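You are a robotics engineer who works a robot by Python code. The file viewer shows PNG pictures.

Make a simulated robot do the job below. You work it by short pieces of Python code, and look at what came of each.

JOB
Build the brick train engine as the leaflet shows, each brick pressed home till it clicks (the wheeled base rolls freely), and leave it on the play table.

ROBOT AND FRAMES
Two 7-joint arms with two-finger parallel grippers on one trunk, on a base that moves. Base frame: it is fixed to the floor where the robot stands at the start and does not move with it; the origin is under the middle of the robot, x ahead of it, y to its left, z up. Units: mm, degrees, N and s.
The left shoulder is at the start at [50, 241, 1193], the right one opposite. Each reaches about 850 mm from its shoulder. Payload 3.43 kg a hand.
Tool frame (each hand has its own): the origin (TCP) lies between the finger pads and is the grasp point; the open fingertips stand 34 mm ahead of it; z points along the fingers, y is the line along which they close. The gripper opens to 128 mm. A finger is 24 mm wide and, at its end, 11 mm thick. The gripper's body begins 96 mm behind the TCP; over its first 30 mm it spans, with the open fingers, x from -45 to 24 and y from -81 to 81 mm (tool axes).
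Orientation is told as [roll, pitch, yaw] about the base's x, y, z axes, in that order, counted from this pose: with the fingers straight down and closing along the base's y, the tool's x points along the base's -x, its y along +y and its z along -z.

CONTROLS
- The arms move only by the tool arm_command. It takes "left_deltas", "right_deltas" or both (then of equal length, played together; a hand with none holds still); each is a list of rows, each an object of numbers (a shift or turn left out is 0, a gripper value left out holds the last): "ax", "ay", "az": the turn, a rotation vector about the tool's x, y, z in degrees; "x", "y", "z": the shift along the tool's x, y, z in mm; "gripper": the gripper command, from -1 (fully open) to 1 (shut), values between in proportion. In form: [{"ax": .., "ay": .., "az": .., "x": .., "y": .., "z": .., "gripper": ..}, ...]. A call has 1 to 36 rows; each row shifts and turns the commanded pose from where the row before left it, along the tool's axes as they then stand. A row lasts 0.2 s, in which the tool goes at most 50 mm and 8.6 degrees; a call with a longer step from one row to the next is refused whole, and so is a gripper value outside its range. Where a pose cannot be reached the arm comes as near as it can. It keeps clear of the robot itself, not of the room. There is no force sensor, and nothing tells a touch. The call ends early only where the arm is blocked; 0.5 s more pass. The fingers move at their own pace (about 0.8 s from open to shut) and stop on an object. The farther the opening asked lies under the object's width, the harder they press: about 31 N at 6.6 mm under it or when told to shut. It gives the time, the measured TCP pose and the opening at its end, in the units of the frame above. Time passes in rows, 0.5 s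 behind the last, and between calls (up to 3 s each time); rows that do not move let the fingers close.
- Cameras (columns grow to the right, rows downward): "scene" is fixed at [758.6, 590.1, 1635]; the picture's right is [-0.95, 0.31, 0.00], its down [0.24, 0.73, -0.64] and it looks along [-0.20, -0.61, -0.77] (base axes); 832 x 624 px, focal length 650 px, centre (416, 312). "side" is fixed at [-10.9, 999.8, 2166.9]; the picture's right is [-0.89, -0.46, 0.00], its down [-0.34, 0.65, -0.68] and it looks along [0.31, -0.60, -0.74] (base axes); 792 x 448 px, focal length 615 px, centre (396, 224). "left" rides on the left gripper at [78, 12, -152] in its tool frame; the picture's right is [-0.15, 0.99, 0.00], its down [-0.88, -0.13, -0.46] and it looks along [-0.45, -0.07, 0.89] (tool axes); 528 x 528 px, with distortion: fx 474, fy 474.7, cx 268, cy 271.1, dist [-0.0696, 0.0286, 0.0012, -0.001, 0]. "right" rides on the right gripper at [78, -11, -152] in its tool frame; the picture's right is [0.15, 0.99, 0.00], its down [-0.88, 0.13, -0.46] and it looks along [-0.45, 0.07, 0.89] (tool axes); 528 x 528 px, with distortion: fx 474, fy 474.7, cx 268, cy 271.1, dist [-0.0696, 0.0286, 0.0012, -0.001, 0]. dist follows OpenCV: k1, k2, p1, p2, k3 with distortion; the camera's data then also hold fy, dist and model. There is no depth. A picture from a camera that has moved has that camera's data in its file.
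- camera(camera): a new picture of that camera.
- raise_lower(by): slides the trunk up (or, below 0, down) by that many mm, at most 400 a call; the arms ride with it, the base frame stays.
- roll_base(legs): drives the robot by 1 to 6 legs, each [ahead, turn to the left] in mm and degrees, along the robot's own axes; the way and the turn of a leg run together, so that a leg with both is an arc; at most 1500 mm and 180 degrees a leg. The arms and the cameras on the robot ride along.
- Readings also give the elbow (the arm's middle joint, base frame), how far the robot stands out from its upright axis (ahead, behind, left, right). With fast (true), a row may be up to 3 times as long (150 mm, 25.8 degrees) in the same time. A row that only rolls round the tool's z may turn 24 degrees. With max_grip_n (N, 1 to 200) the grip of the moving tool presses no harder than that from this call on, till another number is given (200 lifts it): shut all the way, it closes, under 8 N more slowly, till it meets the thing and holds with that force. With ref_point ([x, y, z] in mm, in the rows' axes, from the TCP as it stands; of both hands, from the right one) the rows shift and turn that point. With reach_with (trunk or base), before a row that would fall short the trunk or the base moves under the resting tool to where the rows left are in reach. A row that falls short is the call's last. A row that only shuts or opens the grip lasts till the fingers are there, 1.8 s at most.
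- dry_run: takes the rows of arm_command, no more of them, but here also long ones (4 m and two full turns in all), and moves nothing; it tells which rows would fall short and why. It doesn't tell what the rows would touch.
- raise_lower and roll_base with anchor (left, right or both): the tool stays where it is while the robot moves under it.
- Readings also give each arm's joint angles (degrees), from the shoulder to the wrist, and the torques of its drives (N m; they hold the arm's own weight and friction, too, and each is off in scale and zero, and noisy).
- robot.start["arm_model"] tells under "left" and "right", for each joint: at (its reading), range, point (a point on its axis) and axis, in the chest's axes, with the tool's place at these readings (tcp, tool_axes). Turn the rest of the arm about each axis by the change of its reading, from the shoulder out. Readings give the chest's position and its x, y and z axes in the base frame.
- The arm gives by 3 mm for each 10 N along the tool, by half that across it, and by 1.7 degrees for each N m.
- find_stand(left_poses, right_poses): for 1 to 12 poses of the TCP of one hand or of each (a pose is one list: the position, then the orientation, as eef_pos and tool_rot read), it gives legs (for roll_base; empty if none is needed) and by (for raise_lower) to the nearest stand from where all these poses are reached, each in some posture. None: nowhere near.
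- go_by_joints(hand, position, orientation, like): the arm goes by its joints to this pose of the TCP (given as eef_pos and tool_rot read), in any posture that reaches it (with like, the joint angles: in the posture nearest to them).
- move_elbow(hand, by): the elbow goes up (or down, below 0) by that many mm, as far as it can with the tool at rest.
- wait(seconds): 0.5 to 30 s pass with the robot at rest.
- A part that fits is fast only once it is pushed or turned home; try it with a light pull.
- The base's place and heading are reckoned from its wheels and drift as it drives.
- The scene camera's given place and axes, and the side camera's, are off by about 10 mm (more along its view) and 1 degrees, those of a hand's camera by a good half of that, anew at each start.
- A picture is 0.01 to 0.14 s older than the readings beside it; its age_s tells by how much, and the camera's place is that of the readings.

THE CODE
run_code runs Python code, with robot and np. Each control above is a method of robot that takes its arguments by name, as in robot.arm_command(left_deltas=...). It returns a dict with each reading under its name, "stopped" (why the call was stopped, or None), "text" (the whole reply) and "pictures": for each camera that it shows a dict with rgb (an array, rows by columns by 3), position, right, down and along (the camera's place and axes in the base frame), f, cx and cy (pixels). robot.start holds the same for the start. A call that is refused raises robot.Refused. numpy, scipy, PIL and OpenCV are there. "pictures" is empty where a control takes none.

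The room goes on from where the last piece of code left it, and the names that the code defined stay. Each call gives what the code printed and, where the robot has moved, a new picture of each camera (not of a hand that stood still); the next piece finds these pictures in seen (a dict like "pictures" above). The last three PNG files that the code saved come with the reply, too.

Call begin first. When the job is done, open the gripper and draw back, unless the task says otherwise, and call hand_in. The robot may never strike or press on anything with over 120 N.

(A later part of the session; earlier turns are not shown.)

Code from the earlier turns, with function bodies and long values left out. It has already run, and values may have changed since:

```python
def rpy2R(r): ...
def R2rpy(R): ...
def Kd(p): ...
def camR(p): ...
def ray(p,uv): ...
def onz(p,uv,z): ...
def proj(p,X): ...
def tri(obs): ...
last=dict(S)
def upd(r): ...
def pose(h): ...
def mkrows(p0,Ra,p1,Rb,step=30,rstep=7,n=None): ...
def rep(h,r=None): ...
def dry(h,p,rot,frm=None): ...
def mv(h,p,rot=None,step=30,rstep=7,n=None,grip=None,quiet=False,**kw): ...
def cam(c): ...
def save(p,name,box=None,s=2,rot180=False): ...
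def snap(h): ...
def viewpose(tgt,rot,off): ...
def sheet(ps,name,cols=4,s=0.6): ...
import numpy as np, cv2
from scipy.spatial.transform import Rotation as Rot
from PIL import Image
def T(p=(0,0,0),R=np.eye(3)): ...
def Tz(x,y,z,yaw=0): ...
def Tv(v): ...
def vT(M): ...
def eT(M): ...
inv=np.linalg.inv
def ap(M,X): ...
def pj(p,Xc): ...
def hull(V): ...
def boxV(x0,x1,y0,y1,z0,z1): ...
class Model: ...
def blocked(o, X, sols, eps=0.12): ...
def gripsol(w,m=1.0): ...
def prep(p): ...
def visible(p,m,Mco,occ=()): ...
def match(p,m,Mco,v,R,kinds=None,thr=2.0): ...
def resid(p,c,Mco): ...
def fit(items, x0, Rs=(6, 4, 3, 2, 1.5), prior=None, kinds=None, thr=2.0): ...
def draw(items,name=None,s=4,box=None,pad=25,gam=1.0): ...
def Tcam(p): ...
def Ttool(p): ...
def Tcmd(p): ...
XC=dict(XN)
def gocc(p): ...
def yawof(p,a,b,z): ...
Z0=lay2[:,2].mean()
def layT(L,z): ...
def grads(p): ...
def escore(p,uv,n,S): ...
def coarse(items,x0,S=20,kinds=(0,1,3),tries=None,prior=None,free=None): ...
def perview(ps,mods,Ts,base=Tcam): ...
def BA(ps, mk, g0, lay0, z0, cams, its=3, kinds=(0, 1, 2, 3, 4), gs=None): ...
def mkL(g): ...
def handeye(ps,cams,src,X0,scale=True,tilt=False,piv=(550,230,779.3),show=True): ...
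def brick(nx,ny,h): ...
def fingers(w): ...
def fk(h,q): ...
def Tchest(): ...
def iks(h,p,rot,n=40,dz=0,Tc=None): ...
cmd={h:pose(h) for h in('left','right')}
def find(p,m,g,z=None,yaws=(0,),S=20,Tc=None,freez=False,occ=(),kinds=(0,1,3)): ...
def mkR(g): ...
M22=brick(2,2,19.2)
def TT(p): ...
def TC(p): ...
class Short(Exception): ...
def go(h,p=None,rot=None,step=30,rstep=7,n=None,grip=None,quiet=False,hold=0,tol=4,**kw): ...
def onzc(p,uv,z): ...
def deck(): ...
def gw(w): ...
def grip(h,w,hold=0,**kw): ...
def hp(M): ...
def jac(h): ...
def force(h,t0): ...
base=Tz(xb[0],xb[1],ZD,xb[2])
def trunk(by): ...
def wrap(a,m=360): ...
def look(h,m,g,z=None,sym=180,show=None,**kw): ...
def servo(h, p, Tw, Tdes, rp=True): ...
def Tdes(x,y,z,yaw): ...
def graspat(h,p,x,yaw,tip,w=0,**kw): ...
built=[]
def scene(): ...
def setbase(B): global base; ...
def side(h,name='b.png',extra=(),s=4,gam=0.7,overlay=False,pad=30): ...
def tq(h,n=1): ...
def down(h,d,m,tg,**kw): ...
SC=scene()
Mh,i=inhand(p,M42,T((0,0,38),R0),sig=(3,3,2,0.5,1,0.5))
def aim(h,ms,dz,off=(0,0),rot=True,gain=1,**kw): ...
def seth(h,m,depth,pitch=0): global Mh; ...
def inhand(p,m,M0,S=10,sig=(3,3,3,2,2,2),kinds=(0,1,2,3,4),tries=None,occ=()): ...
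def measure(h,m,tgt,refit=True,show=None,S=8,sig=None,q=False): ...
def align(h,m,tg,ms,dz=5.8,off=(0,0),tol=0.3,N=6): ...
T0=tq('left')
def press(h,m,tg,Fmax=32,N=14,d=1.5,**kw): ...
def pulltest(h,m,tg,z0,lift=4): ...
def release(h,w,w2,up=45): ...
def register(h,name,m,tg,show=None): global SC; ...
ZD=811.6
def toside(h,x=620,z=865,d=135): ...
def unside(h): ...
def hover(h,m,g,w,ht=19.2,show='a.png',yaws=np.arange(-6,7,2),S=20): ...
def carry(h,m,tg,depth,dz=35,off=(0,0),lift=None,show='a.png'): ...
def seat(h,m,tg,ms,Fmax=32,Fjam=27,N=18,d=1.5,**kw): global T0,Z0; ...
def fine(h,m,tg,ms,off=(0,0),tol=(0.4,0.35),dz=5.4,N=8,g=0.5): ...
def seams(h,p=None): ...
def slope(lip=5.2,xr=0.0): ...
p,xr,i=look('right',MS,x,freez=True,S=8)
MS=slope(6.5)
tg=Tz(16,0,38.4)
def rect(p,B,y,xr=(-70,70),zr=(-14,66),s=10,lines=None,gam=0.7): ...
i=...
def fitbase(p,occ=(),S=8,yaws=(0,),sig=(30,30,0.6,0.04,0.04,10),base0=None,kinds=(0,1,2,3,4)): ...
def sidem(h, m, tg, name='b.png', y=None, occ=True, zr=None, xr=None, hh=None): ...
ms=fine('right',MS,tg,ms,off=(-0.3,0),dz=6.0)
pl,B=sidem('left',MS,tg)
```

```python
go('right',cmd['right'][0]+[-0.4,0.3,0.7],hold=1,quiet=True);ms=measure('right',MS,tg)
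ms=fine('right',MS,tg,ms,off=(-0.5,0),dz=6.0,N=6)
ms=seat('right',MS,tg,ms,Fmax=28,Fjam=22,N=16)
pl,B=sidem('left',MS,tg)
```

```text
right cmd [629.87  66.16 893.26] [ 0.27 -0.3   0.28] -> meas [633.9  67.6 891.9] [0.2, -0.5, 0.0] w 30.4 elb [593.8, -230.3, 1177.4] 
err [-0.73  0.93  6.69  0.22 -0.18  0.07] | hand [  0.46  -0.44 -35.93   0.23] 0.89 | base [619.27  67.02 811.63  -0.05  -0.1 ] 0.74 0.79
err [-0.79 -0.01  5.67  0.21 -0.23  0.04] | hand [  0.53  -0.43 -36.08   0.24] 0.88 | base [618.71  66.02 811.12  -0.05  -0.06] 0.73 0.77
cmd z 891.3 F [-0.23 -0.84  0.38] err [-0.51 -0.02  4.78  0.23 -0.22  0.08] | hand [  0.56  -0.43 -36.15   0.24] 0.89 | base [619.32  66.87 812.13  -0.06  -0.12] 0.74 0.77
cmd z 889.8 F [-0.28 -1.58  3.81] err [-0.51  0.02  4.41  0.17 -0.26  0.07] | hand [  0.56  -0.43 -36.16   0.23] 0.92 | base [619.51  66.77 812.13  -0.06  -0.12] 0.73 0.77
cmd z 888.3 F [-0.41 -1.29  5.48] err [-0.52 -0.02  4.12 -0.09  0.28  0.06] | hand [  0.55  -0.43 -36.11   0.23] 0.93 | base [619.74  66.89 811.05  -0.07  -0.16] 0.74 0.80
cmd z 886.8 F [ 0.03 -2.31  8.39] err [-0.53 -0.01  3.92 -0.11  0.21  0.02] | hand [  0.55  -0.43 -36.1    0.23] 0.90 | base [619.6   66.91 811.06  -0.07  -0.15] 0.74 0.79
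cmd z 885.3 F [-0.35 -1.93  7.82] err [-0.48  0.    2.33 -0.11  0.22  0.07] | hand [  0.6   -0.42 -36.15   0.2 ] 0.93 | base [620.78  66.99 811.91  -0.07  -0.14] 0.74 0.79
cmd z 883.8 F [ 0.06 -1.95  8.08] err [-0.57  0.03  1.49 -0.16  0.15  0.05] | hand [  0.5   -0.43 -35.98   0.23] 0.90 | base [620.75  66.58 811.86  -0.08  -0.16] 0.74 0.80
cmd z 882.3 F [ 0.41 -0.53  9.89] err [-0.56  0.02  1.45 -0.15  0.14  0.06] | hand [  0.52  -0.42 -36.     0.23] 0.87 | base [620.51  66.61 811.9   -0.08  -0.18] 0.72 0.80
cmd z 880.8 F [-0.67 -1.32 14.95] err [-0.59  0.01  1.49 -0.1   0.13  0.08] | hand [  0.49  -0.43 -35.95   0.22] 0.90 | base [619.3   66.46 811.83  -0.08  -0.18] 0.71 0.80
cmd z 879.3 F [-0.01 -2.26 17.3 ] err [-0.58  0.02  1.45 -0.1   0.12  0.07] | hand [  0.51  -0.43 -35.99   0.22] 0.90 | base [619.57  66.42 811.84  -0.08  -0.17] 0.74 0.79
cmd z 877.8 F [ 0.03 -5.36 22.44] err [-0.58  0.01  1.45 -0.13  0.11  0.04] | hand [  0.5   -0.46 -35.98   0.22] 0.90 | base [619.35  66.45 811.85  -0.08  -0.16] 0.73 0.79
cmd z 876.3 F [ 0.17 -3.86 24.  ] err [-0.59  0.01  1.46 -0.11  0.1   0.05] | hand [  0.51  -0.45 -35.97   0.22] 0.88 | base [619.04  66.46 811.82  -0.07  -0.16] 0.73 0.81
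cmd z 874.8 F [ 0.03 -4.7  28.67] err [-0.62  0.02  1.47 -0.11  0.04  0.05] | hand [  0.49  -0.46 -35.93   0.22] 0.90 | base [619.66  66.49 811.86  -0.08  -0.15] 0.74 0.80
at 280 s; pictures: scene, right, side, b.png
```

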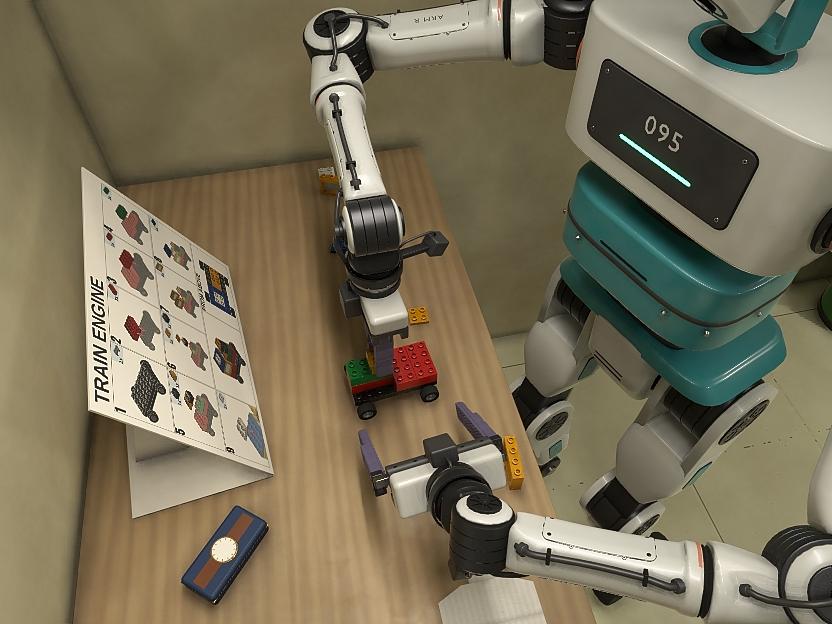

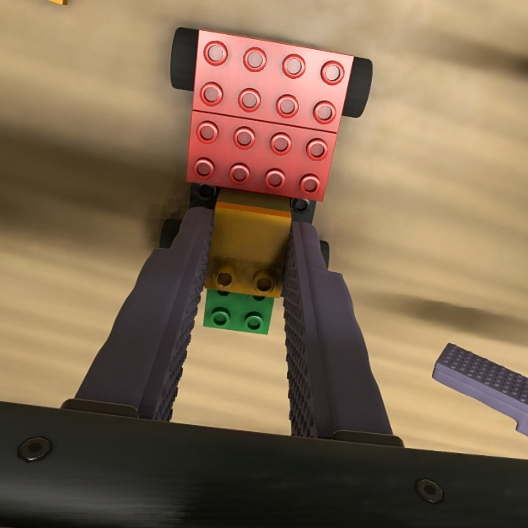

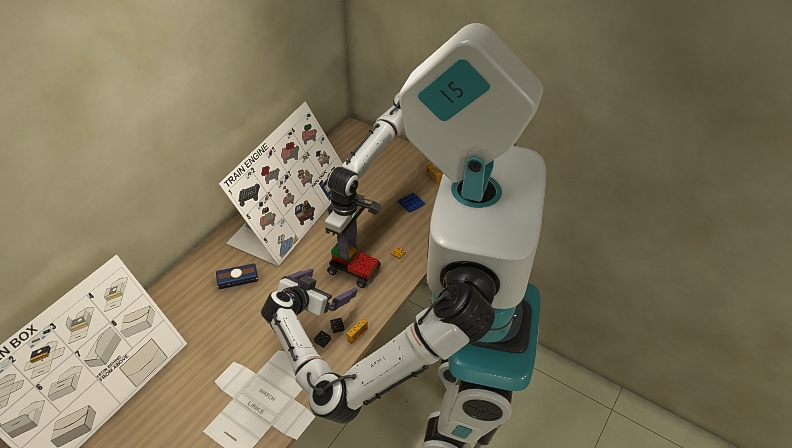

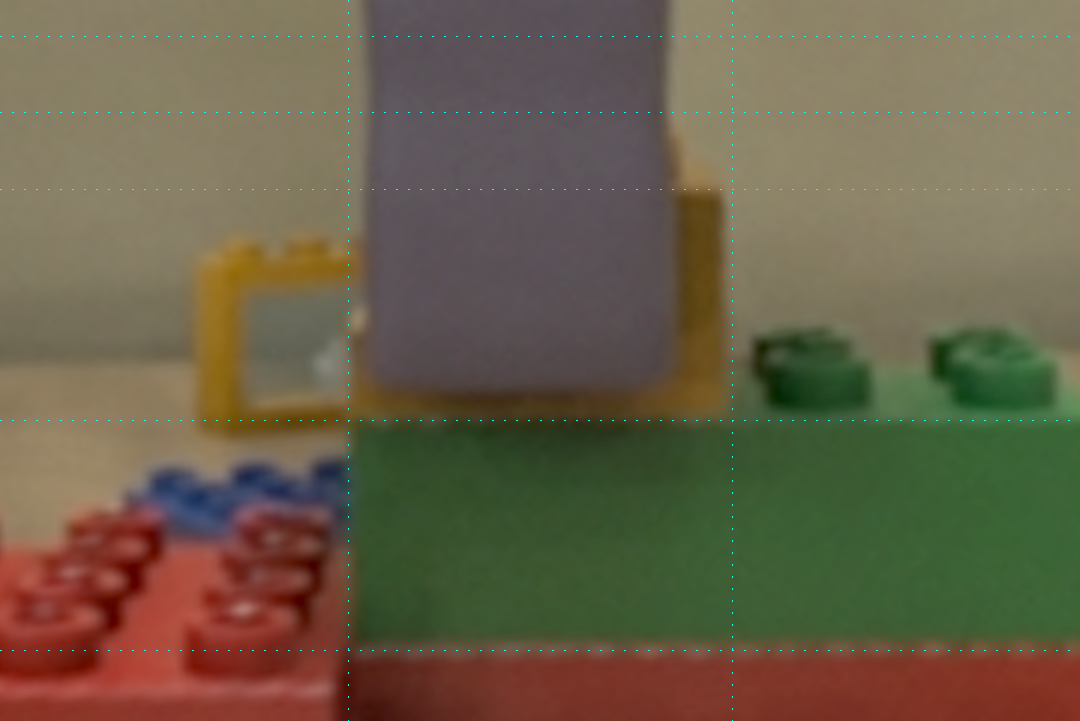

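```python
ms=pulltest('right',MS,tg,Z0+1.2)
release('right',32,46)
register('right','slope',MS,tg)
go('right',[620,-110,940],[0,-10,20],quiet=True)
toside('right',x=630,z=885)
unside('left')
p,xr=hover('left',M22,[559,258,45.7],48)
```

```text
cmd z 888.4 F [-1.04  0.04 -3.08] err [-0.48  0.01  1.5  -0.12  0.48  0.09] | hand [  0.5   -0.42 -35.98   0.22] 0.90 | base [617.87  66.64 812.6   -0.06  -0.03] 0.69 0.85
cmd z 892.4 F [ 0.2   0.48 -3.66] err [-0.41  0.01  1.42 -0.08  0.34  0.04] | hand [  0.61  -0.42 -36.19   0.12] 0.00 | base [618.29  67.32 815.34  -0.06  -0.  ] 0.69 0.86
model shift against the hand while lifting 4 mm: [ 0.04  0.   -0.13 -0.03  0.05  0.01]
cmd z 888.1 F [-0.38 -1.29 -0.25] err [-0.4   0.02  1.29 -0.12  0.28  0.02] | hand [  0.61  -0.42 -36.19   0.12] 0.00 | base [618.6   67.08 811.83  -0.07  -0.  ] 0.73 0.85
36.9 46.0
right cmd [629.99  65.69 900.07] [ 0.27 -0.3   0.28] -> meas [633.7  67.6 900.3] [0.0, 0.1, 0.1] w 46.0 elb [592.2, -228.2, 1179.8] 
base [618.55  65.9  811.95  -0.    -0.03  -0.01] 0.68 0.81 | last part off by [-0.91 -0.01  2.22 -0.1   0.93  0.09] 0.91
right cmd [ 620. -110.  940.] [  0. -10.  20.] -> meas [ 623.8 -109.9  942.1] [-0.2, -9.7, 20.0] w 46.0 elb [448.4, -387.3, 1218.4] 
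right cmd [ 620. -104.  940.] [  0. -20.  40.] -> meas [ 623.  -102.5  942.3] [0.1, -19.6, 39.8] w 127.8 elb [409.1, -405.9, 1224.8] 
seen [558.99 257.39  46.01 780.35] score 0.63 inl 0.90
seen [558.56 256.98  45.95 779.69] score 0.63 inl 0.92
at 299 s; pictures: scene, right, left, side, a.png
```

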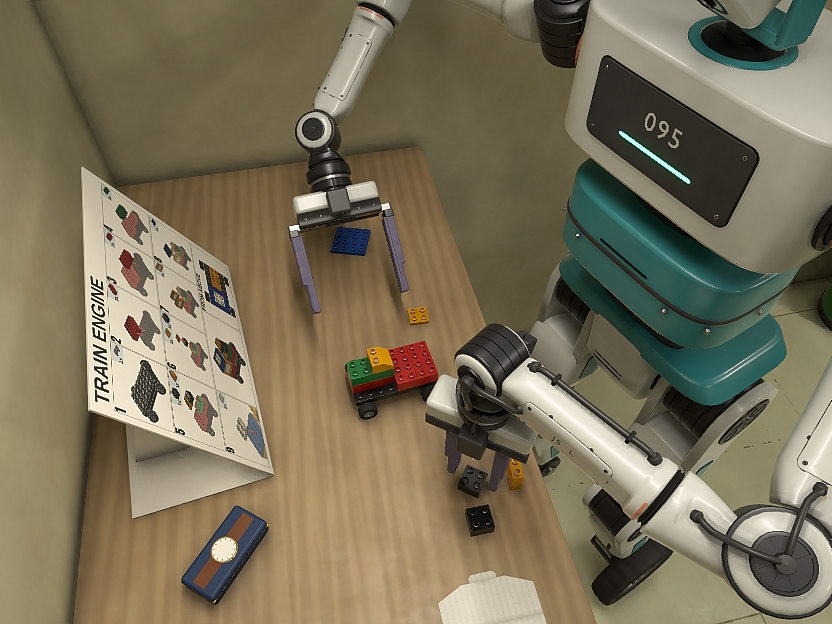

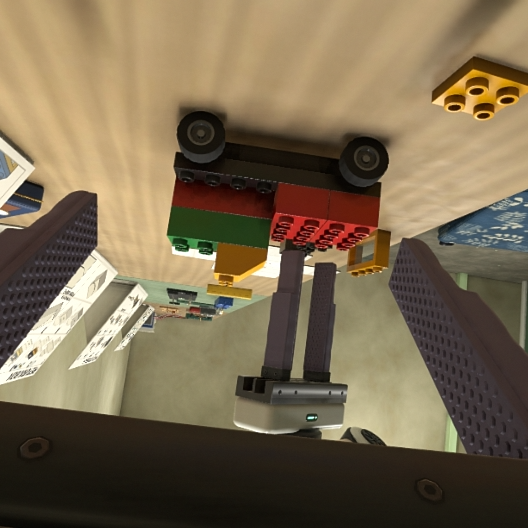

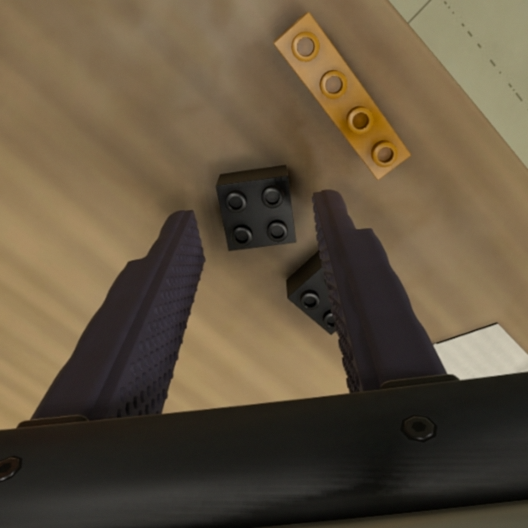

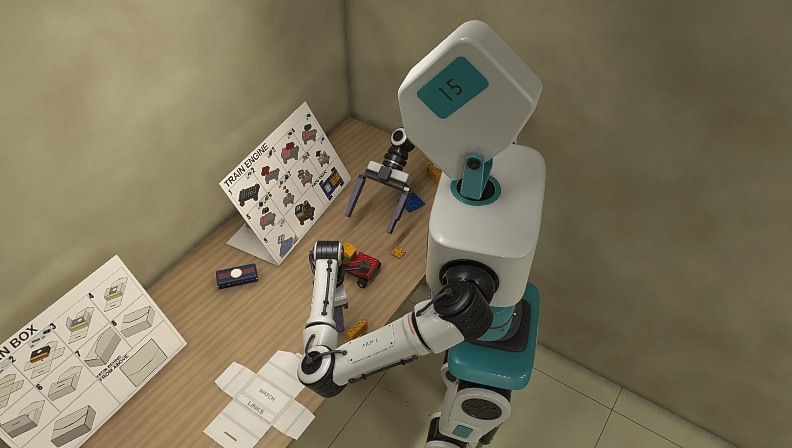

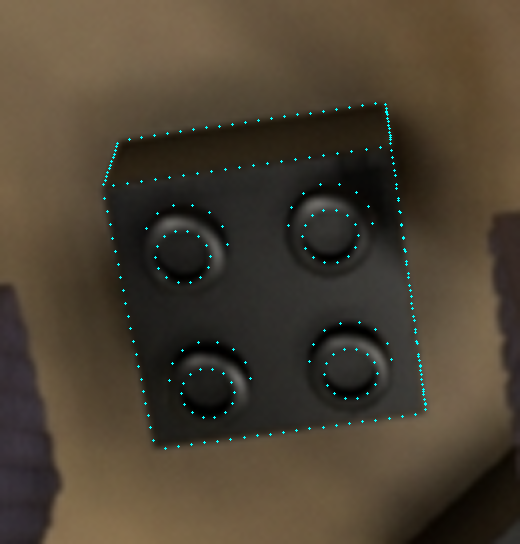

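```python
print(grip('left',41))
graspat('left',p,xr,xr[2],5)
tg=Tz(48,0,38.4)
ms=carry('left',M22,tg,39,dz=34,off=(2,0))
aim('left',ms,27,off=(2.2,0));ms=measure('left',M22,tg)
pl,B=sidem('right',M22,tg,zr=(25,95))
```

```text
41.1
left cmd [558.53 255.03 820.23] [-0.31 -0.2  45.99] -> meas [558.5 256.  818.9] [-0.2, -0.1, 46.1] w 41.1 elb [400.4, 512.5, 1064.6] 
width 30.6
in hand [  0.86  -0.2  -40.38   0.    -0.04  -0.06] 0.68 0.95
Traceback (most recent call last):
  File "code63", line 5, in <module>
    ms=carry('left',M22,tg,39,dz=34,off=(2,0))
  File "code50", line 8, in carry
    go(h,[c[0],c[1],zt],[0,0,c[5]],hold=1,quiet=True)
    ~~^^^^^^^^^^^^^^^^^^^^^^^^^^^^^^^^^^^^^^^^^^^^^^^
  File "code27", line 19, in go
    cmd[h]=pose(h);raise Short(str(r['stopped'])+str(extra)+str(cmd[h][0]))
                   ^^^^^^^^^^^^^^^^^^^^^^^^^^^^^^^^^^^^^^^^^^^^^^^^^^^^^^^^
Short: None["left hand out of reach, approached as far as the arm can: row 8 (row 8: the arm would meet the robot's body; short by 13.0 mm and 3.0 degrees)"][662.1  76.7 921.9]
at 305 s; pictures: scene, left, side
```

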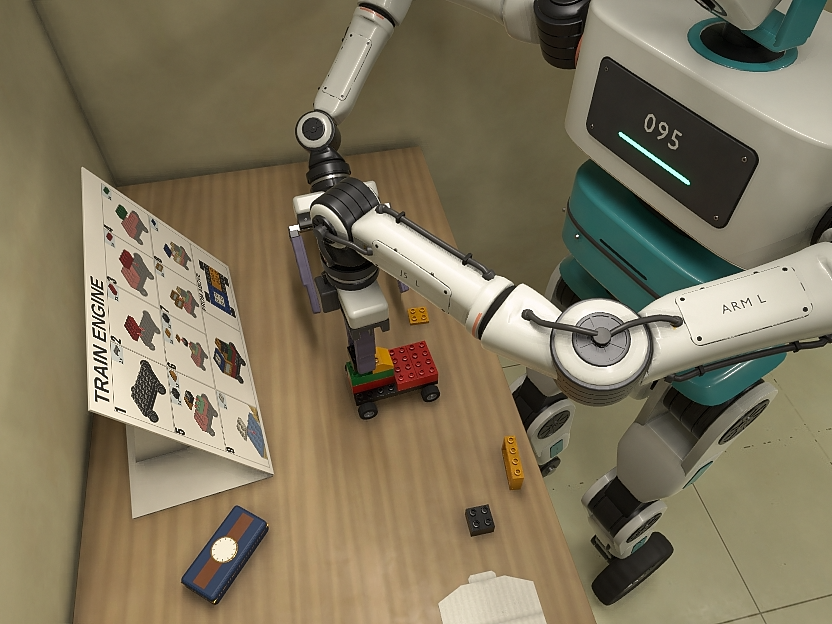

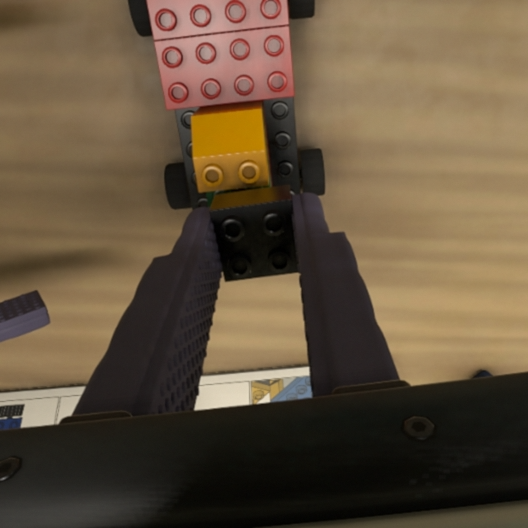

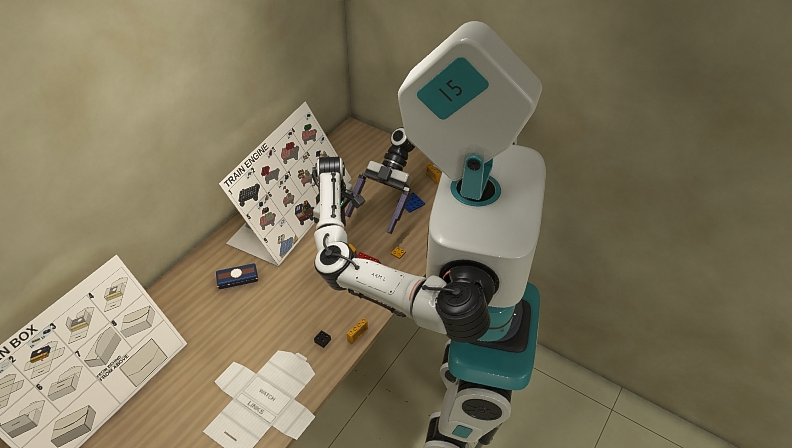

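```python
print(last['left_joint angles'],last['left_elbow'],last['chest position'])
dry('left',[672,64,890],[0,0,0])
o=iks('left',[670,65,890],[0,0,0],n=25);o=o[(o[:,2]<0)&(o[:,4]>0)];print(np.round(o[np.argsort(o[:,9])]))
```

```text
[73.6, -17.0, -80.3, 57.4, 69.0, -93.5, 60.5] [487.9, 322.5, 1148.0] [201.5, 111.6, 1225.7]
left hand would fall short: row 1 (row 1: the arm would meet the robot's body; short by 34.0 mm and 2.0 degrees; no clear posture reaches the last pose from here; it does with the base 100.0 mm ahead and 0.0 to the left; it does with the tool turned by [-15.0, 0.0, 0.0] degrees about the base axes; with reach_with the robot looks for a place from which the rows are in reach)
[[  72.  -21.  -84.   49.   70.  -88.   55.  483.  300. 1142.]
 [  72.  -21.  -84.   49.   70.  -88.   55.  483.  300. 1142.]
 [  74.  -21.  -87.   49.   73.  -87.   56.  485.  301. 1149.]
 [  75.  -21.  -88.   49.   74.  -86.   56.  486.  301. 1151.]
 [  75.  -21.  -89.   49.   76.  -86.   56.  486.  301. 1154.]
 [  77.  -21.  -93.   49.   80.  -84.   56.  488.  302. 1163.]
 [  78.  -21.  -94.   49.   82.  -83.   56.  489.  302. 1167.]]
at 305 s; pictures: scene, side
```

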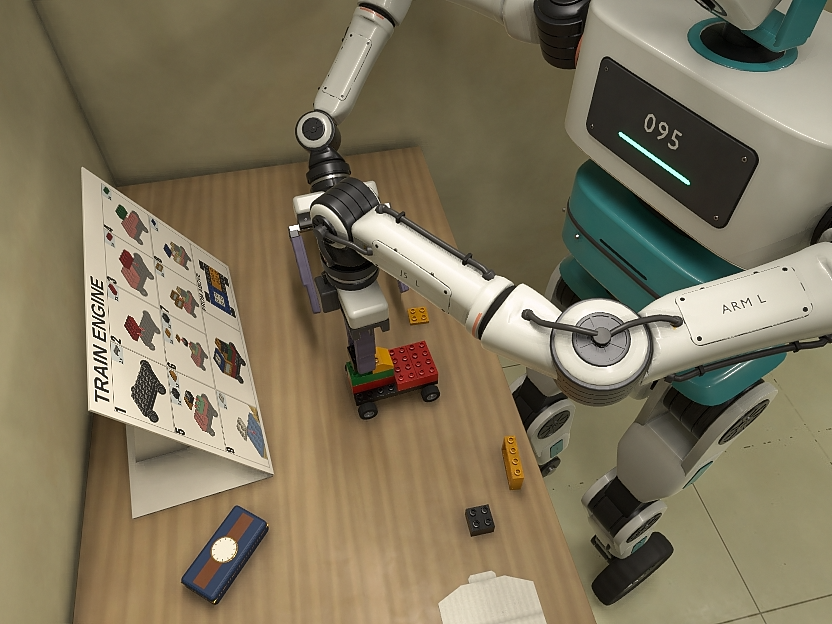

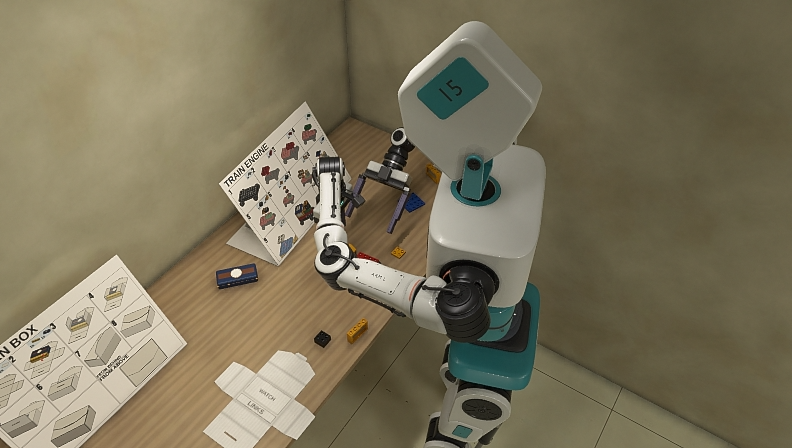

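```python
MhL=Mh.copy()
go('left',cmd['left'][0]+[-10,15,15],step=10,quiet=True)
go('left',[600,330,950],[0,0,0],quiet=True)
unside('right')
c=eT(base@Tz(-12,0,0))
go('right',[c[0]-3,c[1]-2,925],[0,0,c[5]],grip=gw(84),hold=1,quiet=True)
p=snap('right');B,i=fitbase(p);print(eT(B),i['s'],i['inl']);setbase(B)
c=eT(B@Tz(-12,0,0))
go('right',*servo('right',p,None,Tdes(c[0],c[1],875,c[5])),step=15,hold=1,quiet=True)
p=snap('right');B,i=fitbase(p);print(eT(B),i['s'],i['inl'],hp(inv(TT(p))@B));setbase(B)
dry('right',[590,128,836],[0,0,0],frm=cmd['right']);dry('right',[655,128,930],[0,0,0],frm=cmd['right'])
dry('left',[655,126,890],[0,0,0],frm=cmd['left']);dry('left',[570,140,890],[0,0,0],frm=cmd['left'])
```

```text
right cmd [ 630. -114.  930.] [  0. -20.  40.] -> meas [ 633.8 -112.7  931. ] [-0.1, -19.9, 39.6] w 127.8 elb [402.7, -405.7, 1218.7] 
[618.15  66.71 811.72   0.01  -0.01  -0.12] 0.6652850653929009 0.8572485207100592
[618.64  66.84 811.86   0.01  -0.03  -0.06] 0.6944581087585204 0.8829457364341086 [ 12.63  -0.81 -63.98   0.03  -0.06   0.12]
every row is in reach
every row is in reach
every row is in reach
every row is in reach
at 315 s; pictures: scene, right, left, side
```

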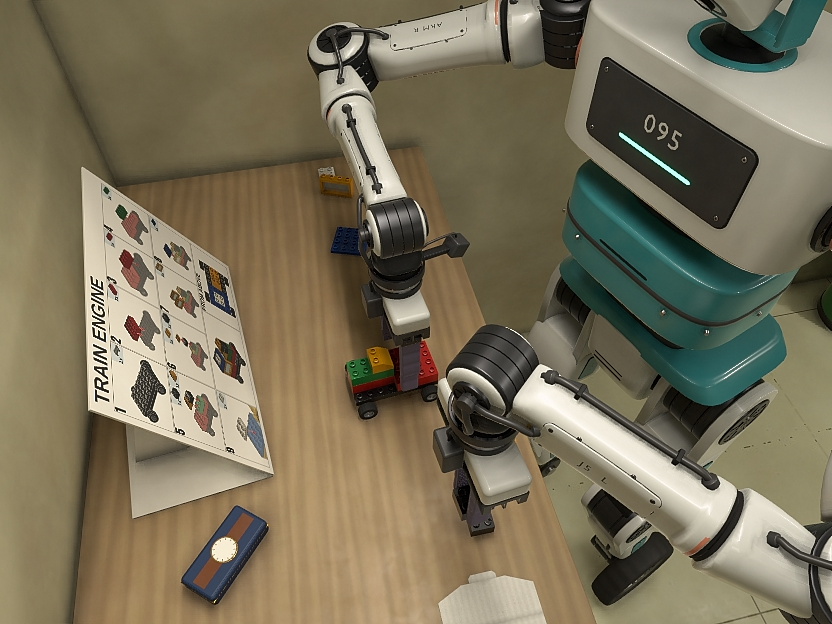

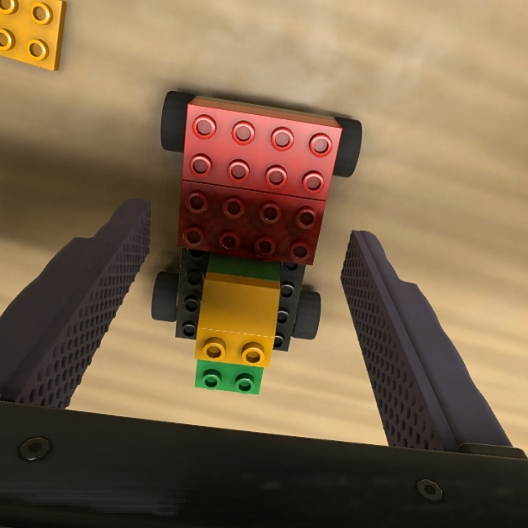

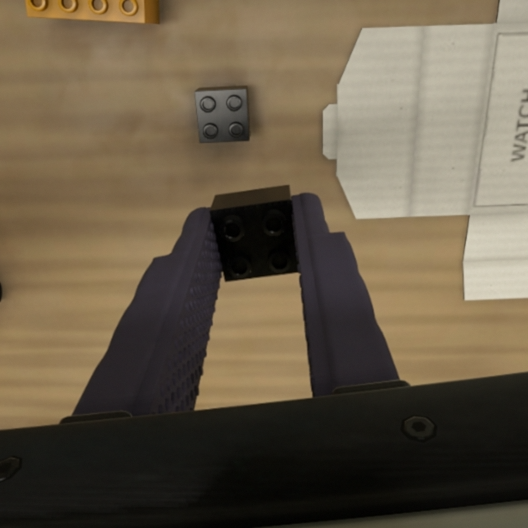

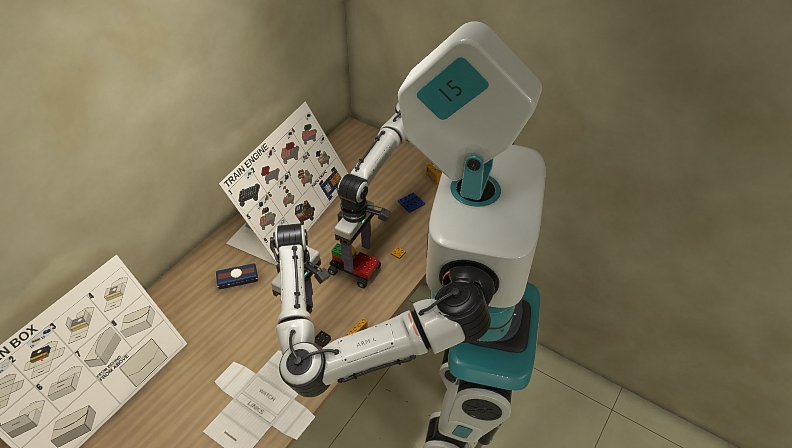

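```python
go('left',[600,360,950],quiet=True)
c=eT(B@Tz(-12,0,0))
go('right',*servo('right',p,None,Tdes(c[0],c[1],833,c[5])),step=12,hold=1,quiet=True,tol=6)
print(grip('right',0,hold=1))
c0=cmd['right'][0].copy()
go('right',c0+[0,0,14],step=7,quiet=True,tol=6)
go('right',c0+[-13,60,14],step=15,quiet=True,tol=6)
go('right',c0+[-13,60,-0.5],step=5,hold=1,quiet=True,tol=6)
release('right',64,84,up=75)
base=Tz(605.5,126.8,ZD,0)
p=snap('right');B,i=fitbase(p,S=14);print(eT(B),i['s'],i['inl']);setbase(B)
YB=126
def toside(h,x=620,z=885,d=135):
    s=1 if h=='left' else -1
    go(h,[x-10,YB+s*175,max(945,cmd[h][0][2])],[0,-20,-s*40],grip=-1,quiet=True,tol=6)
    go(h,[x,YB+s*d,z],[0,-55,-s*90],step=20,hold=1,quiet=True,tol=6)
def unside(h):
    s=1 if h=='left' else -1
    go(h,[cmd[h][0][0],YB+s*185,945],[0,-20,-s*40],quiet=True,tol=6)
go('right',cmd['right'][0]+[0,0,30],quiet=True,tol=6)
toside('right',x=620,z=885)
Mh=MhL
ms=carry('left',M22,tg,40,dz=36,off=(2,0))
aim('left',ms,27,off=(2.2,0));ms=measure('left',M22,tg)
pl,B=sidem('right',M22,tg,zr=(25,95))
```

```text
63.0
69.2 84.1
right cmd [590.08 125.31 908.06] [ 0.22 -0.27  0.22] -> meas [593.6 127.1 907.1] [0.0, 0.0, -0.1] w 84.1 elb [607.8, -173.0, 1156.4] 
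[605.83 126.34 812.01   0.    -0.01   0.03] 0.6957751000238581 0.8663663663663663
in hand [  1.01  -0.25 -40.94   0.     0.16  -0.03] 0.70 0.91
in hand [  0.26  -0.01 -39.43   0.     0.18  -0.13] 0.65 0.85
width 30.6
err [ 1.08  1.27 35.13  0.29  0.26 -0.21] | hand [  0.17  -0.02 -39.29   0.34] 0.86 | base [605.65 125.58 810.94  -0.04   0.07] 0.70 0.61
err [ 3.55 -0.76 25.75 -0.34 -0.14 -0.02] | hand [  0.36  -0.16 -39.69   0.31] 0.85 | base [604.59 126.66 813.09   0.03  -0.06] 0.70 0.65
at 334 s; pictures: scene, right, left, side, a.png, b.png
```

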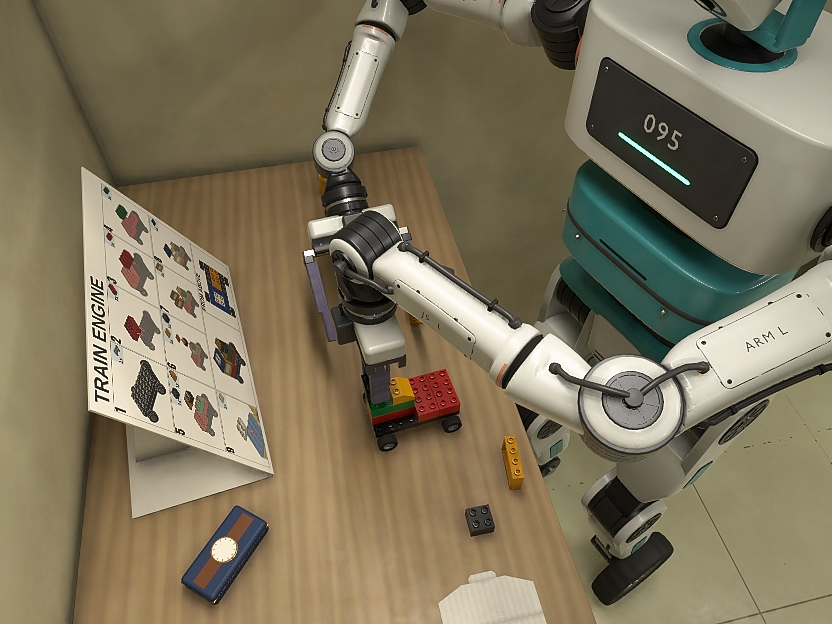

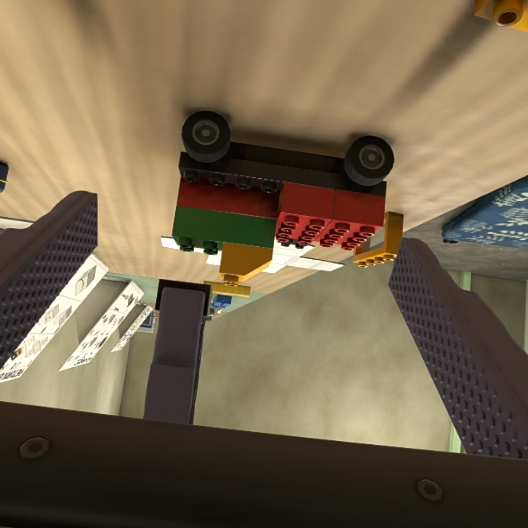

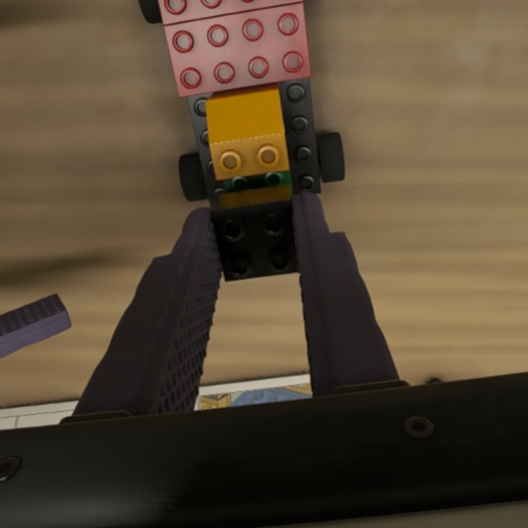

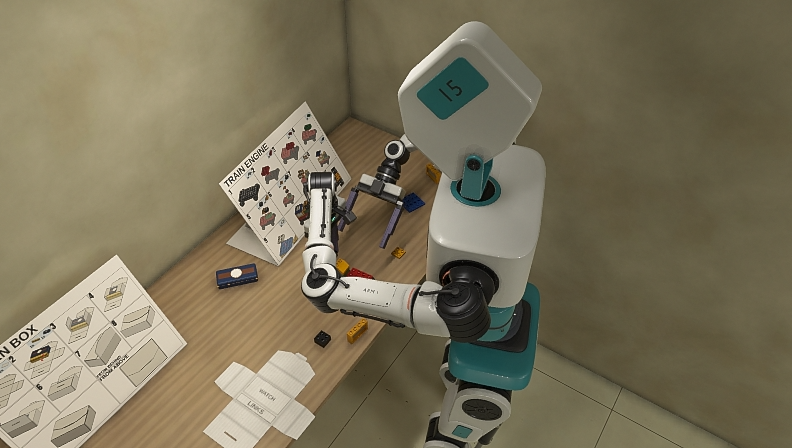

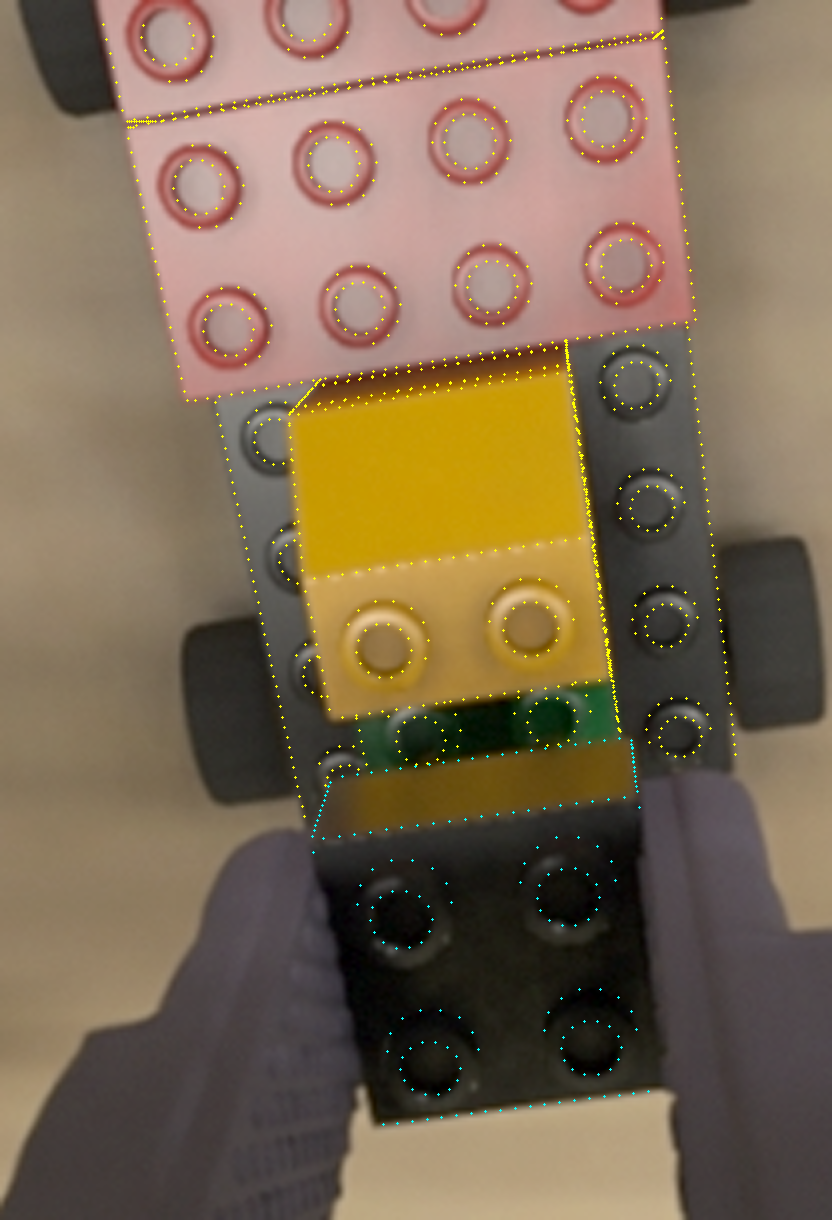

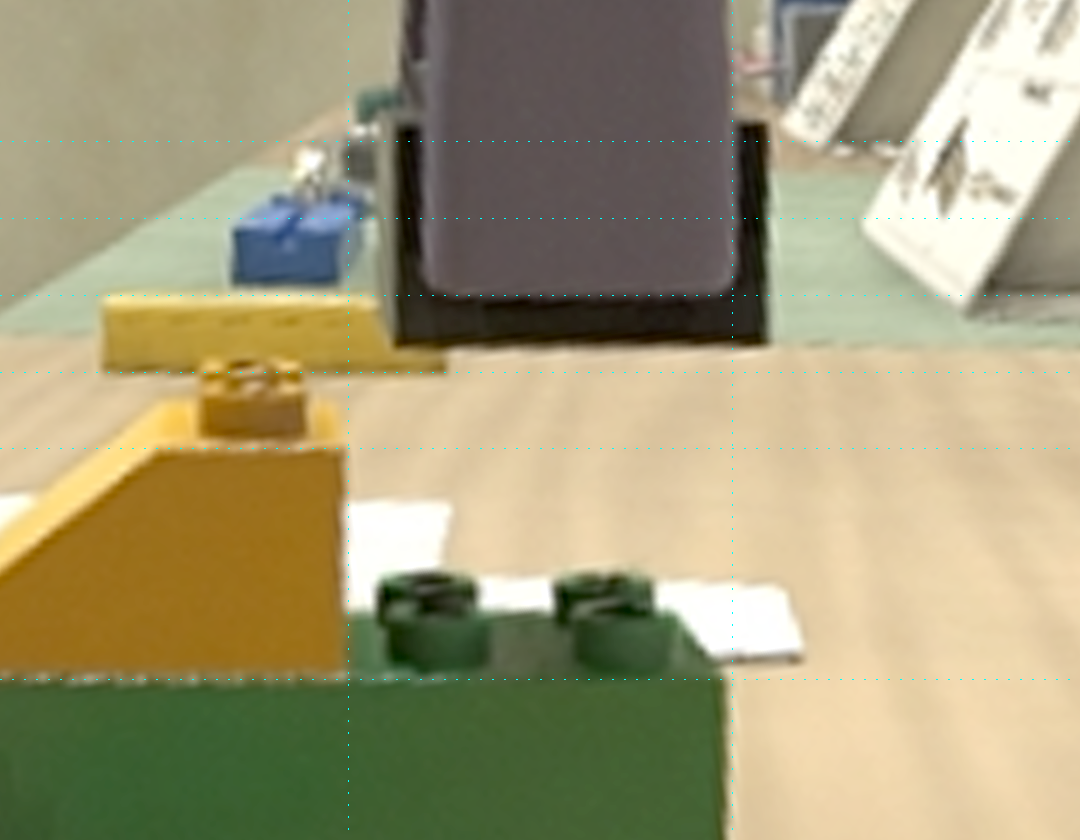

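```python
def both(h,m,tg,refit=False,show=None,q=False):
    # along-track and height from the side camera, across-track from the own camera
    ms=measure(h,m,tg,refit=refit,q=True);o='left' if h=='right' else 'right'
    p=snap(o);Ci=inv(TC(p));Tt=TT(ms['p']);M=ms['M']
    gs=gripsol(last[h+'_width'],m=0.6)
    B,i=fitbase(p,occ=[(gs,Ci@Tt),(m.sol,Ci@Tt@M)],S=8,sig=(5,5,3,0.4,0.4,1),kinds=(0,1,2))
    E=ms['E'];f=lambda x:Ci@B@tg@Tz(x[0],0,x[1])@E
    oc=lambda x:[gocc(p),(gs,f(x)@inv(M)),([b.sol[0]@inv(Mb) for n,b,Mb in built],Ci@B)]
    its=[(p,m,f,oc)]
    x,s=coarse(its,np.zeros(2),S=5,kinds=(0,1,2));x,j=fit(its,x,Rs=(2.5,2,1.5),kinds=[0,1,2],prior=lambda x:x*0.2)
    ms['Etop']=E;ms['E']=Tz(x[0],0,x[1])@E;ms['ok']=ms['p'] is not None and j['inl']>0.45 and i['inl']>0.4
    if not q: print('err',eT(ms['E']),'| side-top',x,'%.2f %.2f'%(i['inl'],j['inl']),'| base',eT(ms['B'])[[0,1,2,5]])
    if show:
        s_=1 if o=='left' else -1;c=tg[:3,3];y=tg[1,3]+s_*np.abs(m.X[:,1]).max()
        Image.fromarray(rect(p,B,y,xr=(c[0]-45,c[0]+45),zr=(c[2]-22,c[2]+max(35,m.X[:,2].max()+12)),s=11)).save(show)
    return ms
def nudge(h,m,tg,ms,dz,off=(0,0),g=1.0,rot=False,**kw):
    assert ms['ok'];e=eT(ms['E']);Rb=ms['B'][:3,:3]
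    d=Rb@np.array([(off[0]-e[0])*g,(off[1]-e[1])*g,(dz-e[2])*max(g,0.6)]);dR=np.eye(3)
    if rot: dR=Rot.from_rotvec(Rb@(-np.where(np.abs(e[3:])>[0.3,0.3,0.2],e[3:]*0.8,0)),degrees=True).as_matrix()
    arm=cmd[h][1]@ms['M'][:3,3]
    go(h,cmd[h][0]+d+arm-dR@arm,dR@cmd[h][1],step=6,hold=1,quiet=True,tol=7)
    return both(h,m,tg,**kw)
def fine2(h,m,tg,ms,dz=5.3,off=(0,0),tol=(0.4,0.4),N=8,**kw):
    for k in range(N):
        e=eT(ms['E'])
        if abs(e[0]-off[0])<tol[0] and abs(e[1]-off[1])<tol[1] and e[2]<dz+0.7: break
        ms=nudge(h,m,tg,ms,dz,off,g=0.55,**kw)
    return ms
def down(h,d,m,tg,**kw):
    go(h,cmd[h][0]+[0,0,-d],n=max(1,int(abs(d)/1.5+0.99)),hold=1,quiet=True,tol=99)
    f=force(h,T0);print('cmd z %.1f F'%cmd[h][0][2],f,end=' ');kw.pop('S',None);ms=both(h,m,tg,**kw);ms['F']=f;return ms
ms=both('left',M22,tg)
ms=nudge('left',M22,tg,ms,14,off=(2,0),rot=True)
ms=nudge('left',M22,tg,ms,7,off=(0.5,0),g=0.8,rot=True)
ms=fine2('left',M22,tg,ms,show='b.png')
```

```text
err [ 3.44 -0.62 27.34 -0.34 -0.27 -0.1 ] | side-top [0.   1.32] 0.63 0.51 | base [604.59 126.67 813.08  -0.06]
err [ 2.25  0.12 14.24  0.19 -0.35 -0.09] | side-top [-0.04  1.29] 0.65 0.53 | base [605.07 126.63 813.05  -0.04]
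err [ 1.2   0.75 12.35  0.28  0.29 -0.29] | side-top [0.41 3.34] 0.66 0.40 | base [605.72 125.68 811.55   0.19]
Traceback (most recent call last):
  File "code67", line 37, in <module>
    ms=fine2('left',M22,tg,ms,show='b.png')
  File "code67", line 29, in fine2
    ms=nudge(h,m,tg,ms,dz,off,g=0.55,**kw)
  File "code67", line 19, in nudge
    assert ms['ok'];e=eT(ms['E']);Rb=ms['B'][:3,:3]
           ~~^^^^^^
AssertionError
at 336 s; pictures: scene, left, side
```

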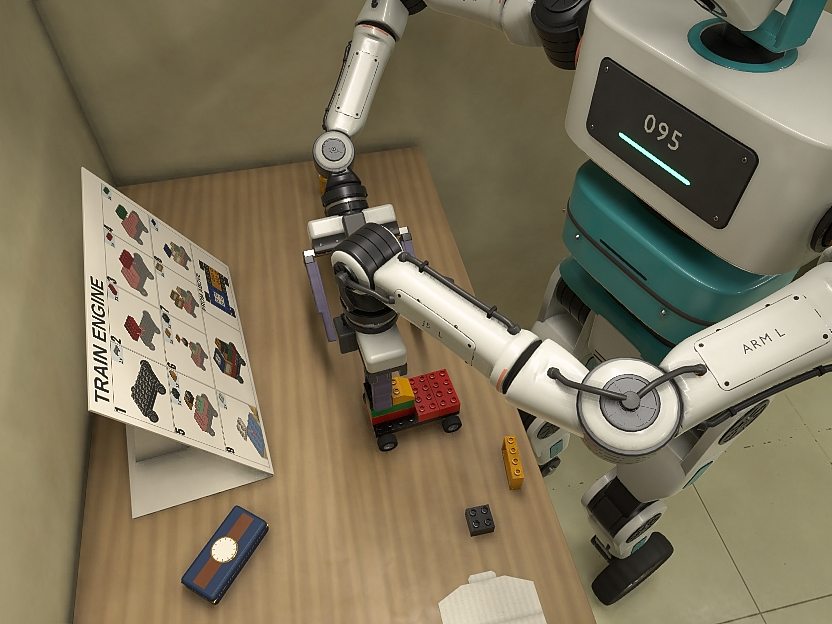

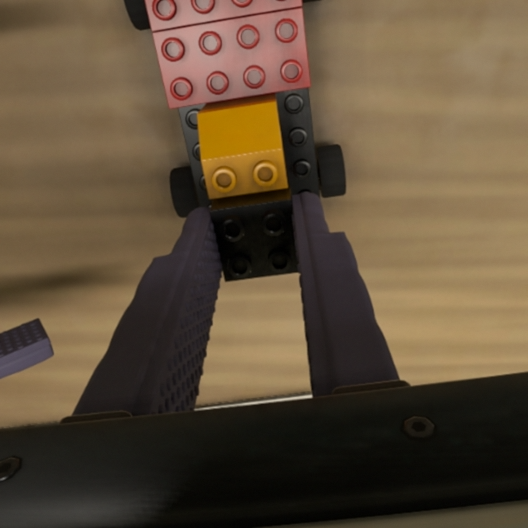

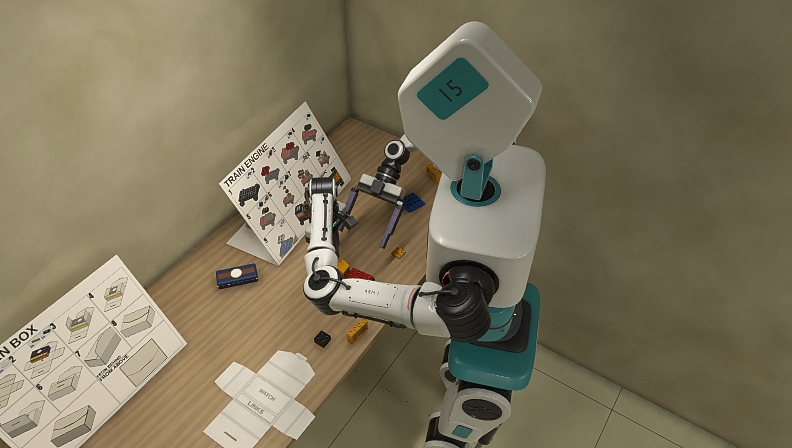

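```python
ms=both('left',M22,tg,show='b.png')
p=snap('right');Ci=inv(TC(p));Tt=TT(ms['p']);gs=gripsol(last['left_width'],m=0.6)
B,i=fitbase(p,occ=[(gs,Ci@Tt),(M22.sol,Ci@Tt@Mh)],S=8,sig=(5,5,3,0.4,0.4,1),kinds=(0,1,2));Mb_=Ci@B@tg@ms['Etop']
im=draw([(p,M22,Mb_,[(gs,Mb_@inv(Mh))]),(p,SC,Ci@B,[(gs,Mb_@inv(Mh))])],None,s=8,box=(150,190,290,310));Image.fromarray(im[::-1,::-1].copy()).save('a.png')
```

```text
err [ 1.19  0.76 12.36  0.28  0.28 -0.28] | side-top [0.4  3.35] 0.65 0.41 | base [605.72 125.67 811.55   0.18]
at 336 s; pictures: b.png, a.png
```

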